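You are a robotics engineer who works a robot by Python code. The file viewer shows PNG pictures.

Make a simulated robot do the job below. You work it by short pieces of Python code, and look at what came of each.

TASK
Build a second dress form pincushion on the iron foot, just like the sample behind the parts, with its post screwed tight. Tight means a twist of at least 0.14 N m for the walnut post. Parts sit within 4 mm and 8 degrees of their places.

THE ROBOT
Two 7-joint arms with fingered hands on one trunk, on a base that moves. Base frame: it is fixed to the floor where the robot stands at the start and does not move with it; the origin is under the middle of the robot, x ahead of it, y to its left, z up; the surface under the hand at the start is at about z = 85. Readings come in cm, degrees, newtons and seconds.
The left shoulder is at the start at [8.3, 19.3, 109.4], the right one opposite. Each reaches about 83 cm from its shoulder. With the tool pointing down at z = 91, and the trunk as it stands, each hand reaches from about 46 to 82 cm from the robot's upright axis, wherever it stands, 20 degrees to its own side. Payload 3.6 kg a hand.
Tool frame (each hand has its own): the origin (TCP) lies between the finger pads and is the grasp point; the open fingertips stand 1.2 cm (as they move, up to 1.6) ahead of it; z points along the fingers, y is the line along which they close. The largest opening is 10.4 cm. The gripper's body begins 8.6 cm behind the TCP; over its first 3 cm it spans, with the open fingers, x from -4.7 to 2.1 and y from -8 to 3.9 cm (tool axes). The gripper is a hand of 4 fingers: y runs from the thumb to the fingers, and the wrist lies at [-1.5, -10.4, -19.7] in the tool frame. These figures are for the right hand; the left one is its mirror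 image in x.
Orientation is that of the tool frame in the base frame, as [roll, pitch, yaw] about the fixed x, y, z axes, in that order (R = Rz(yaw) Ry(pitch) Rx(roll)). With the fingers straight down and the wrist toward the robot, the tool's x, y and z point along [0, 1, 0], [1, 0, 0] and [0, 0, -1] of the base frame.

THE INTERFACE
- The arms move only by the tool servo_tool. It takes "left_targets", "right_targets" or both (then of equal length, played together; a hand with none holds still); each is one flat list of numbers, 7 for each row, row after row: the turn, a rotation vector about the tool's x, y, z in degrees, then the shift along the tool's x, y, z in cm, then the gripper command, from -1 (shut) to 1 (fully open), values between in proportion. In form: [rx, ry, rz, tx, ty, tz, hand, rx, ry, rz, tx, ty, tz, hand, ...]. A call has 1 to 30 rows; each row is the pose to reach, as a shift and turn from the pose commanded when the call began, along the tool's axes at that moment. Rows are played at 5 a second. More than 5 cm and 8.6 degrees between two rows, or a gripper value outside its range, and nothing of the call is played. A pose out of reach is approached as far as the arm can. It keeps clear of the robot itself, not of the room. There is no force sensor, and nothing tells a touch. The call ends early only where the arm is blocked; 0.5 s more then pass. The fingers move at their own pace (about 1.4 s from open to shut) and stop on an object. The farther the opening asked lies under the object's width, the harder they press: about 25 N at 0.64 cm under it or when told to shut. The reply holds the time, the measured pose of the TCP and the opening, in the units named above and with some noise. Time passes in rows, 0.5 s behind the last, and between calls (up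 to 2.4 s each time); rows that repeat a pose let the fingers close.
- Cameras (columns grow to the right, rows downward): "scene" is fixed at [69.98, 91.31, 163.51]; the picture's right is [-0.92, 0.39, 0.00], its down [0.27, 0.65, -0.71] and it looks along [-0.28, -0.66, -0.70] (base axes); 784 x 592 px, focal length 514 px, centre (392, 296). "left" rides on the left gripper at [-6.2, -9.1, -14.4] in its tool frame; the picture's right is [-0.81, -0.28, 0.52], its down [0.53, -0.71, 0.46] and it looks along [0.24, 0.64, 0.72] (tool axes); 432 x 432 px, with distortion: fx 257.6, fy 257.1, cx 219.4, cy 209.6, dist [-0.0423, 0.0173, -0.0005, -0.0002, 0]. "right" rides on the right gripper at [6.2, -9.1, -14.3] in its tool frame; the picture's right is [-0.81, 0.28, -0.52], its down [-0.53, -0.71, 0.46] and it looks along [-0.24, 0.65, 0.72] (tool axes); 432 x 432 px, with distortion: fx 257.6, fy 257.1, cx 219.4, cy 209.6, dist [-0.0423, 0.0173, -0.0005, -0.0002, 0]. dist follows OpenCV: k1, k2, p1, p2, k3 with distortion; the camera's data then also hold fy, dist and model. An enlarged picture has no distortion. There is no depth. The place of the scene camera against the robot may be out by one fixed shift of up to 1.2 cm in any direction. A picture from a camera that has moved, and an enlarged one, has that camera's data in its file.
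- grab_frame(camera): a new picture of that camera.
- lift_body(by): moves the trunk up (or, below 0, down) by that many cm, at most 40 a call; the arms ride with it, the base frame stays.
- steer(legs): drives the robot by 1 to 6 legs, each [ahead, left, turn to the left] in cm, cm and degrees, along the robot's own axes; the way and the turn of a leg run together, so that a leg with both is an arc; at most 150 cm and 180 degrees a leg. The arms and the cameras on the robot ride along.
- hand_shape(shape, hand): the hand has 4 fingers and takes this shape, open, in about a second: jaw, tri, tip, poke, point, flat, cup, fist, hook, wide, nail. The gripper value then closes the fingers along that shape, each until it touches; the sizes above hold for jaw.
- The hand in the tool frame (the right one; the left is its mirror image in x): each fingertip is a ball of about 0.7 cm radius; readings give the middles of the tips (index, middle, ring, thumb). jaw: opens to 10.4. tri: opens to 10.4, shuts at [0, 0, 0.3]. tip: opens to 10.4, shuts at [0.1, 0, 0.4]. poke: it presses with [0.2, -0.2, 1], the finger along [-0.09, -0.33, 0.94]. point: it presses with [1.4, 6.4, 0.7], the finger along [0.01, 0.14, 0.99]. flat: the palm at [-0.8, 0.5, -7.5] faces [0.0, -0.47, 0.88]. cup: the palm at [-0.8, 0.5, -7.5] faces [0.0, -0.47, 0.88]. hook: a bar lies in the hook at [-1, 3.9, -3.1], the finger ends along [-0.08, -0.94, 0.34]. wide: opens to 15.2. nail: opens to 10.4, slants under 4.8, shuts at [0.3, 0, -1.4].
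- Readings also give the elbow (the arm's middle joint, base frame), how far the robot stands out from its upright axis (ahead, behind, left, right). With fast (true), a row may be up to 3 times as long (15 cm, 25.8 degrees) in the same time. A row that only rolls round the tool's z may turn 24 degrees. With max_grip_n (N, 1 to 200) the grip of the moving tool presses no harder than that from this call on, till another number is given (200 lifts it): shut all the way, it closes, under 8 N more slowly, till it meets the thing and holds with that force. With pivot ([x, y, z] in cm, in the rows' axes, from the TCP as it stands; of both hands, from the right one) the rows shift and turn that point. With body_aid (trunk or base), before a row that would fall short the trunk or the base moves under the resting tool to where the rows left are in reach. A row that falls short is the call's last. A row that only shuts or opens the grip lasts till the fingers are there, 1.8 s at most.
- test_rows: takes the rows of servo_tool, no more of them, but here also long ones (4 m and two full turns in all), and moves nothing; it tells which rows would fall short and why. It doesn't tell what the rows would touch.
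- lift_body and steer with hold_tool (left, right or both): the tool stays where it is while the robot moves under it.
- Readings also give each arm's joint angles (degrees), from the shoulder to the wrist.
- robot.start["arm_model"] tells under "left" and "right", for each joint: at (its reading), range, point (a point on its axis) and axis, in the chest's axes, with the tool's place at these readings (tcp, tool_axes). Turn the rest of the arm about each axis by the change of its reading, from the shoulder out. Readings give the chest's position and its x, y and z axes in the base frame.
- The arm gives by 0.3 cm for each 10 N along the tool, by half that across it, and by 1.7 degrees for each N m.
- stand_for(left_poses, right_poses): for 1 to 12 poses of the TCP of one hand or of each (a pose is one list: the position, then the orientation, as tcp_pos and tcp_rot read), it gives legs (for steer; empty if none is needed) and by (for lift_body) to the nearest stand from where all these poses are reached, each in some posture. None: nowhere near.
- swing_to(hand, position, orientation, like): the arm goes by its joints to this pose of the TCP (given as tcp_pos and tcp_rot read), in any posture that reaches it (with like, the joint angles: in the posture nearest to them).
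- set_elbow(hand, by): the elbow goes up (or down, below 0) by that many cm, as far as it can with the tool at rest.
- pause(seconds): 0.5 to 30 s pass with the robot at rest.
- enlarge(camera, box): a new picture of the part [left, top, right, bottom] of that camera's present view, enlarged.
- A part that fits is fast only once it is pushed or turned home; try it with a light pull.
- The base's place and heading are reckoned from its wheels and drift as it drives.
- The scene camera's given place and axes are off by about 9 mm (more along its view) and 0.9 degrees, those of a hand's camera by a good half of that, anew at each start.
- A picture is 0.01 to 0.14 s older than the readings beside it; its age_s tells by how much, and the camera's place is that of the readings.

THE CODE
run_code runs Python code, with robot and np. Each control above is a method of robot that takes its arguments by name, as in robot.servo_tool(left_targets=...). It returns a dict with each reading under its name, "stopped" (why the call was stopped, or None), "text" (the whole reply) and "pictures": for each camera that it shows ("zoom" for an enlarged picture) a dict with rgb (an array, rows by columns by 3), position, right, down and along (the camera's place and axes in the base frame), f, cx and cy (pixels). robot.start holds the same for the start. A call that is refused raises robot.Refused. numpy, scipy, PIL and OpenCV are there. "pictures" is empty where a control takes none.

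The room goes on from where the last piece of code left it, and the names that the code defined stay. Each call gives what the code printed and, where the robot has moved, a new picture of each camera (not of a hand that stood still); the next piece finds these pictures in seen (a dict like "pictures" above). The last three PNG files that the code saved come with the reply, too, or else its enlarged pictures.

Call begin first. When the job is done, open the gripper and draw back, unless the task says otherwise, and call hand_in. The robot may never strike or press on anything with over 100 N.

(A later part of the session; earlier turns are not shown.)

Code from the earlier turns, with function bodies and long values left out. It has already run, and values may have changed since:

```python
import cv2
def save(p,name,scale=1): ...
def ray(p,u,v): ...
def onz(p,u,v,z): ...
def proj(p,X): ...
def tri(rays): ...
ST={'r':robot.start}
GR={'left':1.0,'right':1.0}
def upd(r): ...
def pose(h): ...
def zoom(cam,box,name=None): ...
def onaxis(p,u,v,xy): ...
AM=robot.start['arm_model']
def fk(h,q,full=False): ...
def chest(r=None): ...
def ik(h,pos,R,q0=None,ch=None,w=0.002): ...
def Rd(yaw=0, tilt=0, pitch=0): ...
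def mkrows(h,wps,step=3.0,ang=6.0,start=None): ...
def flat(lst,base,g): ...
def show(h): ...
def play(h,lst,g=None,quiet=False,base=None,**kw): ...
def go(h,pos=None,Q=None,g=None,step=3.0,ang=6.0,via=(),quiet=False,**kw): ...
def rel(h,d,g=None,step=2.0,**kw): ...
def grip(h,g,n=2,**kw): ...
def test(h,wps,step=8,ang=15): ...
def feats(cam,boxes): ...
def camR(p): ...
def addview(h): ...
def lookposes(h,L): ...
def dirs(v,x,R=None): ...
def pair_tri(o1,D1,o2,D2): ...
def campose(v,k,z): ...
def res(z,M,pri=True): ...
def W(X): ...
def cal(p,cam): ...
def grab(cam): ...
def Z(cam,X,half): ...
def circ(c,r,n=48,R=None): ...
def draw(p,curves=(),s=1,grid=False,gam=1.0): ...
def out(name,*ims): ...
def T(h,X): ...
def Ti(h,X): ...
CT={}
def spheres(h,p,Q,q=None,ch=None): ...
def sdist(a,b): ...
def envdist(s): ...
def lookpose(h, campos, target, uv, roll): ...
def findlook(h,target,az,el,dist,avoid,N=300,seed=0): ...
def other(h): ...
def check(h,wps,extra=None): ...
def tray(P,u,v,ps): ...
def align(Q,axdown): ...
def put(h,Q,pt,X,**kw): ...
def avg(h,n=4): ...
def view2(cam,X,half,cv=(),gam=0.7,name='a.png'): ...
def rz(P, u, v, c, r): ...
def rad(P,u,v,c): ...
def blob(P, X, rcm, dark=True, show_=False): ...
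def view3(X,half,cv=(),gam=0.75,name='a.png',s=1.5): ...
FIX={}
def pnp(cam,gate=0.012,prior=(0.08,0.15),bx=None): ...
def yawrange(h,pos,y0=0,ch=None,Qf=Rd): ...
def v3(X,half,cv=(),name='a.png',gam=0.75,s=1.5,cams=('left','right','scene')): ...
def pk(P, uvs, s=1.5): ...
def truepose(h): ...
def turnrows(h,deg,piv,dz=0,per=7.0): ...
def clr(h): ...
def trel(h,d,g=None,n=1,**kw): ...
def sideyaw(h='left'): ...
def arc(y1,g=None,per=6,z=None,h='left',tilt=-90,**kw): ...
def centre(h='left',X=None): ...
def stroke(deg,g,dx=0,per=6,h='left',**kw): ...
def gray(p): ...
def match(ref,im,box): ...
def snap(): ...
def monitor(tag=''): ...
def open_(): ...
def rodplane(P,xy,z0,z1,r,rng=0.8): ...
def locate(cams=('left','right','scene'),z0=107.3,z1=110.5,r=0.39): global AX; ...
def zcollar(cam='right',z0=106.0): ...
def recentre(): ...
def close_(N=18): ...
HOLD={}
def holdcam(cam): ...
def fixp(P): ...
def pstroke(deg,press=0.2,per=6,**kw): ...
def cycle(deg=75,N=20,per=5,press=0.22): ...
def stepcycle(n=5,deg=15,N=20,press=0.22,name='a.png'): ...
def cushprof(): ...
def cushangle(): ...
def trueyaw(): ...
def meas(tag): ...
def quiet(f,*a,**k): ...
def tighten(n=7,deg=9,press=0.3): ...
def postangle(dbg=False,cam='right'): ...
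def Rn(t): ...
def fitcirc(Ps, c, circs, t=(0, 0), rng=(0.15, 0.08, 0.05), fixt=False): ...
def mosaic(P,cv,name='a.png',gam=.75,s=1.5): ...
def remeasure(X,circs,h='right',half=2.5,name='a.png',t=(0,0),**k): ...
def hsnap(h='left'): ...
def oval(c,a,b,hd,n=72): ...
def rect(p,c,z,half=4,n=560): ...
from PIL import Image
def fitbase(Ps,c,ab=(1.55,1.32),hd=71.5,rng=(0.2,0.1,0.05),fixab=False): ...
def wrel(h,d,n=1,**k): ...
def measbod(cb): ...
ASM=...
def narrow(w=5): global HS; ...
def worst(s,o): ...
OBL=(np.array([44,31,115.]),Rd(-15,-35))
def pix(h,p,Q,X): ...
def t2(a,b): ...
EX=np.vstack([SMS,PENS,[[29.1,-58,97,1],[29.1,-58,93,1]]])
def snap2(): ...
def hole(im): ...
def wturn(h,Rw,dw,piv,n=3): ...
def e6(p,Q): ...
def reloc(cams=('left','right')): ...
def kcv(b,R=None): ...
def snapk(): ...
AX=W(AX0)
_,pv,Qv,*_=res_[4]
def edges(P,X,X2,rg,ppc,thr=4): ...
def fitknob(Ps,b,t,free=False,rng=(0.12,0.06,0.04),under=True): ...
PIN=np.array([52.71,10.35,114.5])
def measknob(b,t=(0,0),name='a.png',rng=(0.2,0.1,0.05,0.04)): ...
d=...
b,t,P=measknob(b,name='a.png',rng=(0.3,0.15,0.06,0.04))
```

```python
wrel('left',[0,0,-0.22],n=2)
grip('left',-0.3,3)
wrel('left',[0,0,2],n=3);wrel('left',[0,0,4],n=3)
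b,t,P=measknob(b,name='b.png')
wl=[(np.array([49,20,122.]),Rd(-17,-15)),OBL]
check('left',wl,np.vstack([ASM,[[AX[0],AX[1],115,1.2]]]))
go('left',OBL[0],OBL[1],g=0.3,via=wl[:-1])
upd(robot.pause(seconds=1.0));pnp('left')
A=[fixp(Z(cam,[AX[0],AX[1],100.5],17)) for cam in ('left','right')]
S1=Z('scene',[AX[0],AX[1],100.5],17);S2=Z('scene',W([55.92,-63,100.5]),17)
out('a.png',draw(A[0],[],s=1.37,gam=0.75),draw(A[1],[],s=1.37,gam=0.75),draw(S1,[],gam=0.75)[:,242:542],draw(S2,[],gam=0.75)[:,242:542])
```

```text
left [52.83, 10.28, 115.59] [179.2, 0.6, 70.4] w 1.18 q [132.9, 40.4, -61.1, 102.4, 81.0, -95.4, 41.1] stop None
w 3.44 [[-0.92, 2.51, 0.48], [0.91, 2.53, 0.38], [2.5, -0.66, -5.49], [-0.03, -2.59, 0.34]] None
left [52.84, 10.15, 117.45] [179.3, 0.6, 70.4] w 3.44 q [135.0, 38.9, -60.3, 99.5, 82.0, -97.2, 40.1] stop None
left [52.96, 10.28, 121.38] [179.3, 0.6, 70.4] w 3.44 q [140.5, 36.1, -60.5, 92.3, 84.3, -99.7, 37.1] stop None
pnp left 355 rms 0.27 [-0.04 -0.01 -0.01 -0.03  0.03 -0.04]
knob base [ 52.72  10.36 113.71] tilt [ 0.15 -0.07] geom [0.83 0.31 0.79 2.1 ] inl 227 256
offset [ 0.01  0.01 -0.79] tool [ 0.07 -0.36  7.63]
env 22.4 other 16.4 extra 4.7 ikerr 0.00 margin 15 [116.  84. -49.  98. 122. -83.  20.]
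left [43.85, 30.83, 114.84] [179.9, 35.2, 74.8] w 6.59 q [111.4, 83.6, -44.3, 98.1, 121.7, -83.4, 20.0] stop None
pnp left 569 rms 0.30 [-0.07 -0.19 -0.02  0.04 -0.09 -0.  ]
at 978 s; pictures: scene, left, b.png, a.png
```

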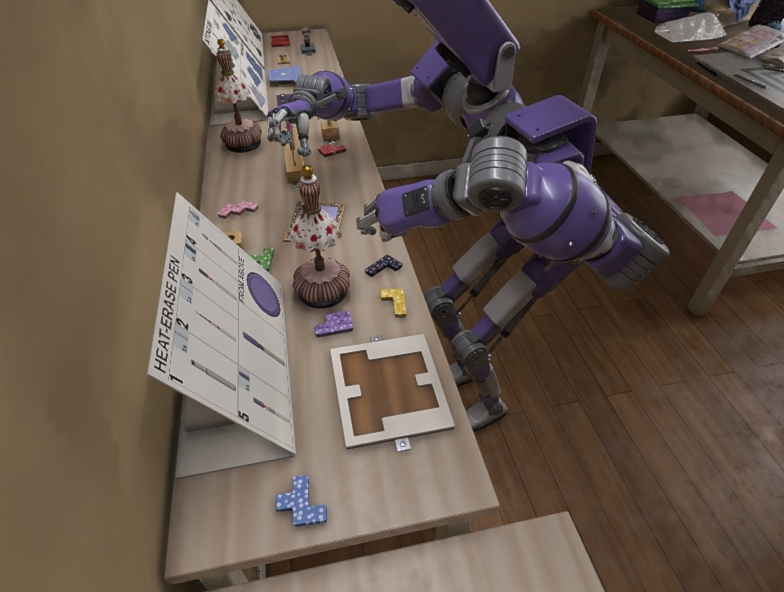

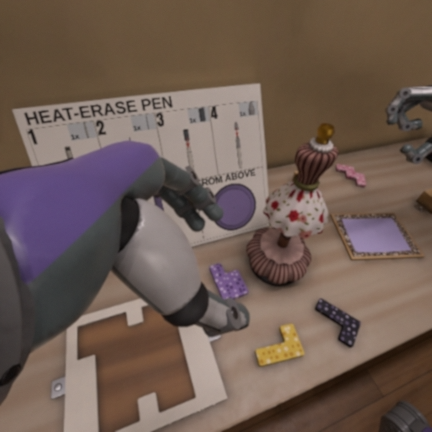

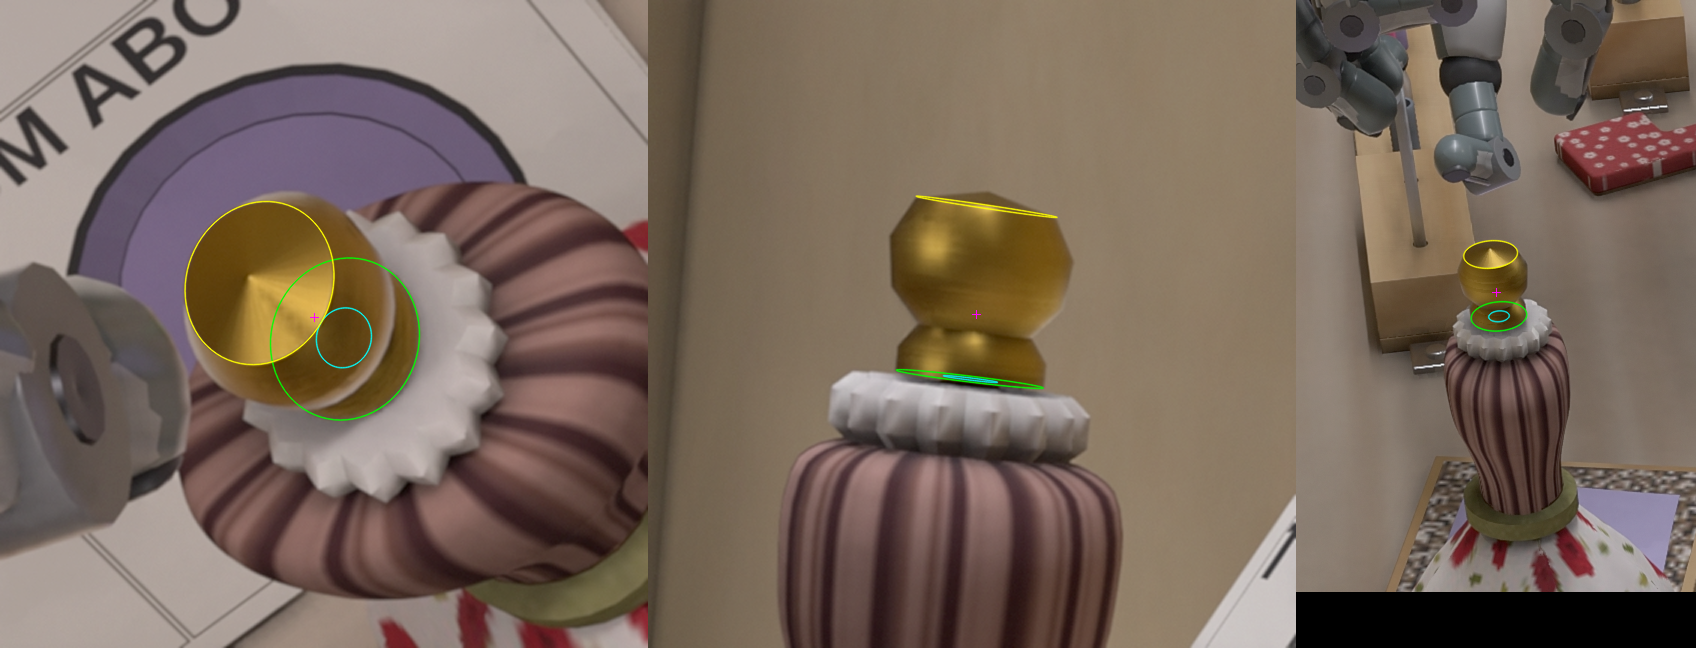

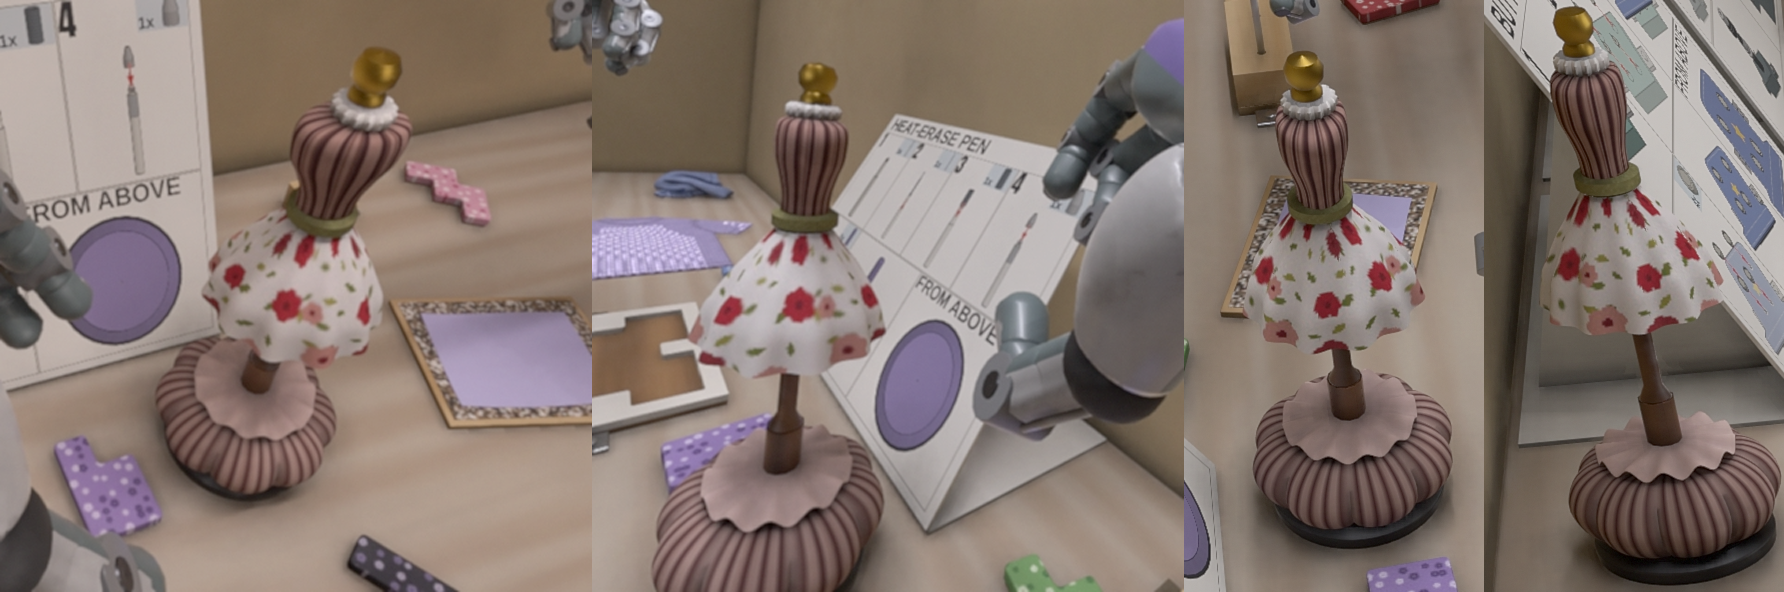

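```python
ASM=np.vstack([ASM,[[AX[0],AX[1],115,1.2]]])
def vplane(p,ax,z0=84,z1=118,hw=8,s=26):
    d=p['position'][:2]-ax[:2];d/=np.linalg.norm(d);u=np.array([-d[1],d[0],0])
    U,Zz=np.meshgrid(np.arange(-hw,hw,1/s),np.arange(z1,z0,-1/s))
    X=np.r_[ax[:2],0]+U.ravel()[:,None]*u+Zz.ravel()[:,None]*np.array([0,0,1.]);uv=proj(p,X).reshape(*U.shape,2).astype(np.float32)-0.5
    return cv2.remap(p['rgb'],uv[...,0],uv[...,1],cv2.INTER_CUBIC)
def tall(cam,ax):
    parts=[]
    for z0,z1 in ((109,118),(100,109),(91,100),(82,91)):
        parts.append(vplane(fixp(Z(cam,[ax[0],ax[1],(z0+z1)/2],9)),ax,z0,z1))
    return (255*(np.vstack(parts)/255.)**0.75).astype(np.uint8)
SA=W([55.92,-63,100]);print(pose('right')[0]+pose('right')[1].apply(CT['right'][0]))
mine=tall('right',AX)
cp=fixp(grab('right'))['position'];dist=np.linalg.norm(cp[:2]-AX[:2]);print(dist,cp[2])
av=np.vstack([ASM,EX]);best=[]
for az in (130,140,150,160):
  for uv in ((110,200),(130,240),(150,280),(100,260)):
    for roll in range(-90,91,15):
        c_=np.r_[SA[:2]+dist*np.array([np.cos(np.radians(az)),np.sin(np.radians(az))]),cp[2]]
        p,Q=lookpose('right',c_,SA+[0,0,2],uv,roll);q,e=ik('right',p,Q)
        if e>0.1: continue
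        s=spheres('right',p,Q,q);rg=np.array(AM['right']['range']);mar=min((q-rg[:,0]).min(),(rg[:,1]-q).min())
        c,C=chest();body=np.array([np.r_[c+C@np.array(o),r_] for o,r_ in [([2,0,0],12),([2,0,-14],12),([4,0,18],11)]])
        best.append((min(sdist(s,av),envdist(s),sdist(s[:15],body),mar/2),az,uv,roll,p,Q,q))
best.sort(key=lambda x:-x[0])
for x in best[:6]: print(round(x[0],1),x[1:4],x[4],x[5].as_euler('xyz',degrees=True),x[6].round())
```

```text
[ 38.34 -16.21 115.08]
30.196651413082023 115.01720993816592
8.5 (130, (110, 200), -75) [ 42.66 -56.23 114.  ] [146.47  41.55  52.48] [  81.  105.  -33.  127. -146.   81. -144.]
8.5 (140, (110, 200), -75) [ 41.71 -58.63 114.  ] [146.47  41.55  62.48] [  90.  116.  -46.  125. -141.   58. -148.]
7.9 (140, (100, 260), -75) [ 44.54 -56.58 115.26] [139.65  40.77  69.29] [  95.  116.  -51.  124. -143.   45. -150.]
7.7 (130, (100, 260), -75) [ 45.81 -54.71 115.26] [139.65  40.77  59.29] [  86.  106.  -39.  127. -149.   67. -144.]
7.4 (130, (130, 240), -75) [ 45.16 -55.01 113.35] [147.7   39.07  62.22] [  83.  106.  -36.  125. -142.   70. -146.]
7.4 (140, (130, 240), -75) [ 43.95 -56.99 113.35] [147.7   39.07  72.22] [  91.  116.  -48.  123. -135.   48. -153.]
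at 978 s; pictures: 3860_zoom.png, 3862_zoom.png, 3864_zoom.png
```

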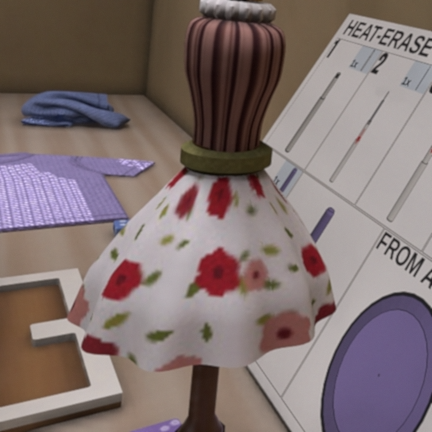

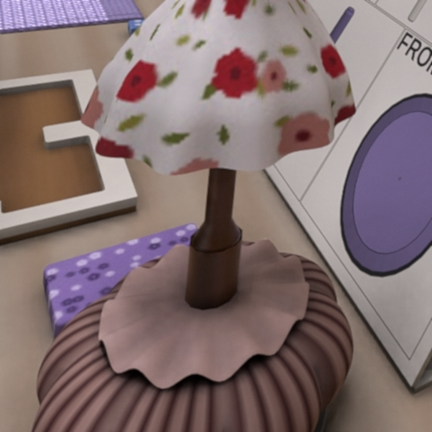

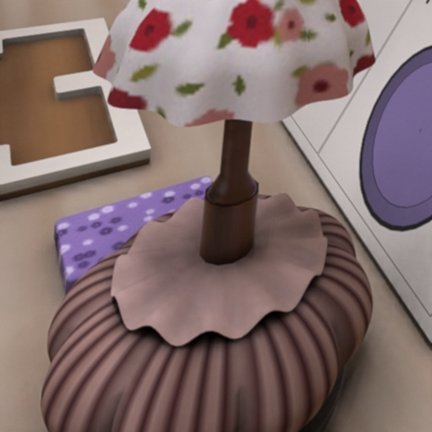

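```python
_,az,uv,roll,ps,Qs,qs=best[1]
wr=[(np.array([47,-14,113.]),Qv),(np.array([42,-26,116.]),Rd(22,22,15)),(np.array([40,-44,116.]),Rd(-5,-10,20)),(ps,Qs)]
check('right',wr,av);r=test('right',wr)
if 'every row' in r['text']:
    HOLD.clear();FIX.clear()
    go('right',ps,Qs,via=wr[:-1],step=2.5,ang=5);upd(robot.pause(seconds=0.7))
    smp=tall('right',SA)
    im=np.hstack([mine,smp]).copy()
    for z in (116,113.7,112.9,107.55,106.6): cv2.line(im,(170,int((118-z)*26)),(660,int((118-z)*26)),(0,255,255),1)
    Image.fromarray(np.hstack([im,mine,smp])).save('a.png')
```

```text
env 9.3 other 34.6 extra 7.9 ikerr 0.56 margin 1 [ 157.  106.  -95.  125. -143.   74. -170.]
13 every row is in reach
right fingertips at the last pose, as now bent (base frame): [[44.0, -57.8, 115.8], [40.0, -55.8, 117.2], [39.0, -56.2, 118.6], [39.0, -57.3, 113.5]]
right [41.89, -58.62, 113.81] [146.0, 41.4, 62.3] w 3.85 q [152.3, 106.6, -91.1, 125.0, -142.9, 72.8, -169.1] stop None
at 987 s; pictures: scene, right, a.png
```

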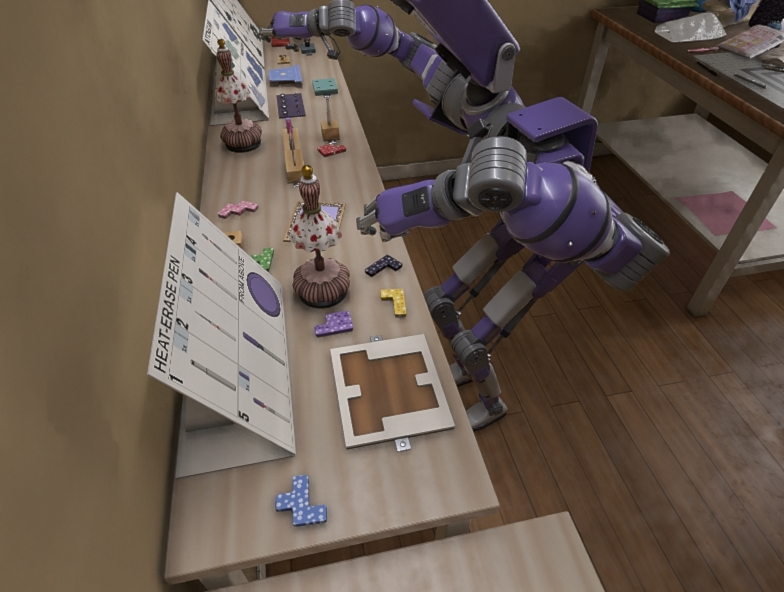

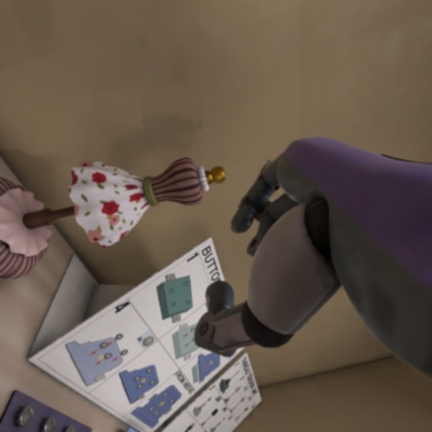

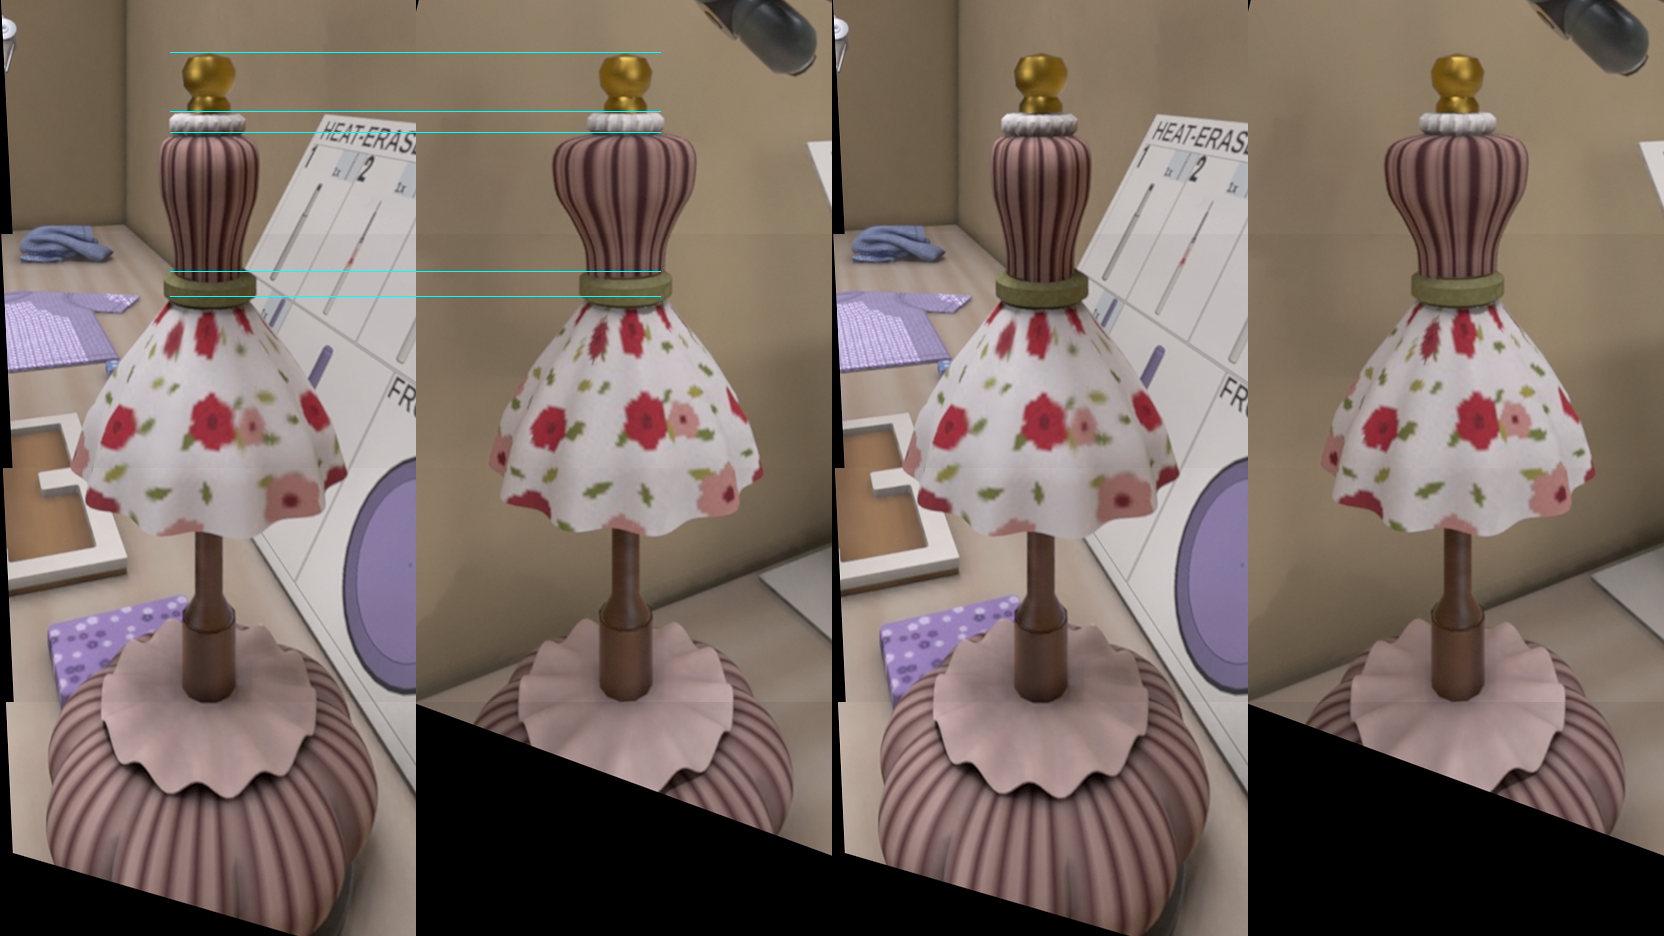

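```python
wr=[(np.array([38,-46,117.]),Rd(-5,-10,20)),(np.array([33,-35,115.]),Rd(5,10))]
check('right',wr,av);r=test('right',wr)
if 'every row' in r['text']: go('right',wr[-1][0],wr[-1][1],via=wr[:-1],step=2.5,ang=5)
wl=[(np.array([36,36,115.]),Rd(-15,-25))]
check('left',wl,ASM);r=test('left',wl)
if 'every row' in r['text']: go('left',wl[0][0],wl[0][1],step=2.5)
upd(robot.hand_shape(shape='jaw',hand='right'));upd(robot.hand_shape(shape='jaw',hand='left'));GR['left']=GR['right']=1
r=upd(robot.pause(seconds=2));print(r['left_tcp_pos'],r['right_tcp_pos'],r['left_gripper_width'],r['right_gripper_width'])
g=grab('scene');s0=robot.start['pictures']['scene']['rgb']
a=np.hstack([s0[:,140:520],g['rgb'][:,140:520]]);Image.fromarray(cv2.resize(a,None,fx=1.8,fy=1.8,interpolation=cv2.INTER_CUBIC)).save('a.png')
```

```text
env 20.6 other 61.8 extra 9.4 ikerr 2.24 margin 1 [ 169.   96.  -82.  122.  -71.  101. -148.]
6 every row is in reach
right fingertips at the last pose, as now bent (base frame): [[35.6, -35.0, 116.4], [32.7, -36.8, 119.5], [32.5, -38.6, 120.0], [30.1, -35.4, 116.6]]
right [32.86, -35.18, 115.04] [-179.8, -10.1, 94.7] w 3.85 q [170.7, 97.5, -86.6, 124.2, -72.0, 99.5, -148.3] stop None
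env 26.9 other 63.3 extra 18.3 ikerr 0.00 margin 33 [ 97. 104. -35. 106. 130. -81.   7.]
2 every row is in reach
left fingertips at the last pose, as now bent (base frame): [[39.6, 34.2, 115.3], [40.1, 35.8, 114.5], [36.6, 40.8, 119.2], [32.0, 37.2, 115.0]]
left [36.06, 36.18, 115.15] [179.7, 25.3, 74.9] w 6.59 q [93.4, 105.7, -33.3, 106.0, 131.4, -79.8, 5.5] stop None
[36.07, 36.19, 115.16] [32.83, -35.17, 115.05] 9.81 9.72
at 997 s; pictures: scene, right, left, a.png
```

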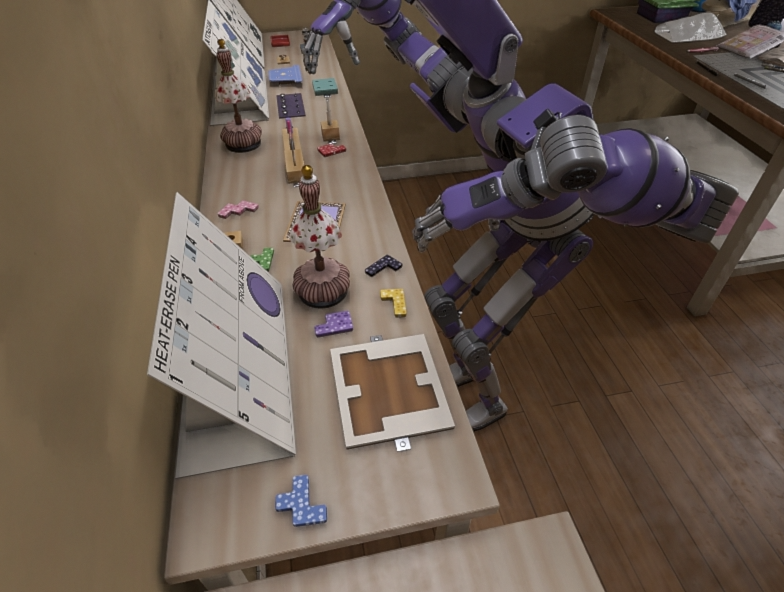

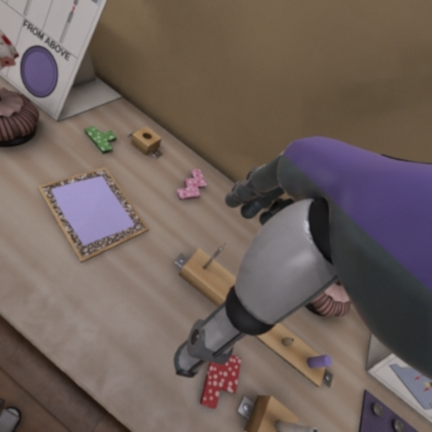

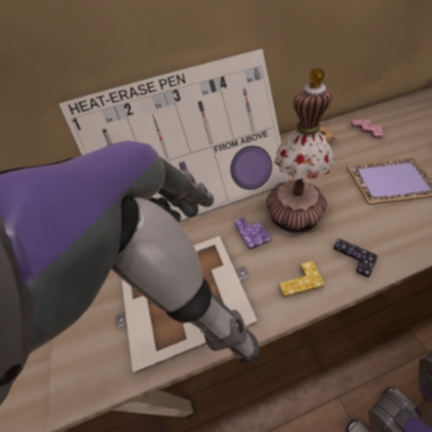

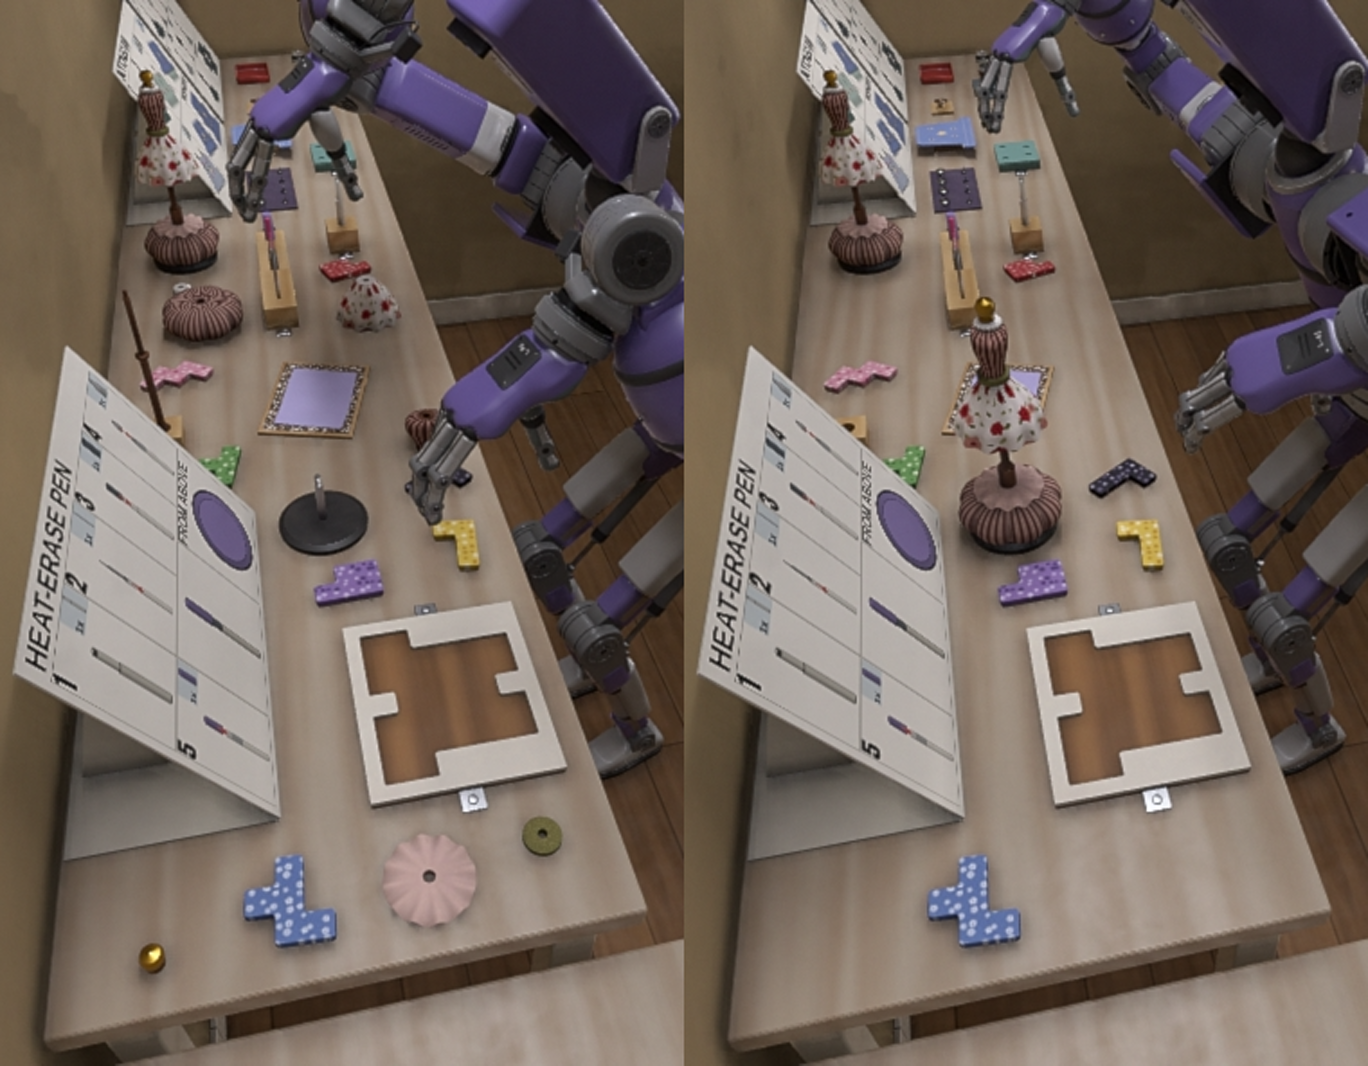

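Request:
hand_in()

```text
Handed in.
```

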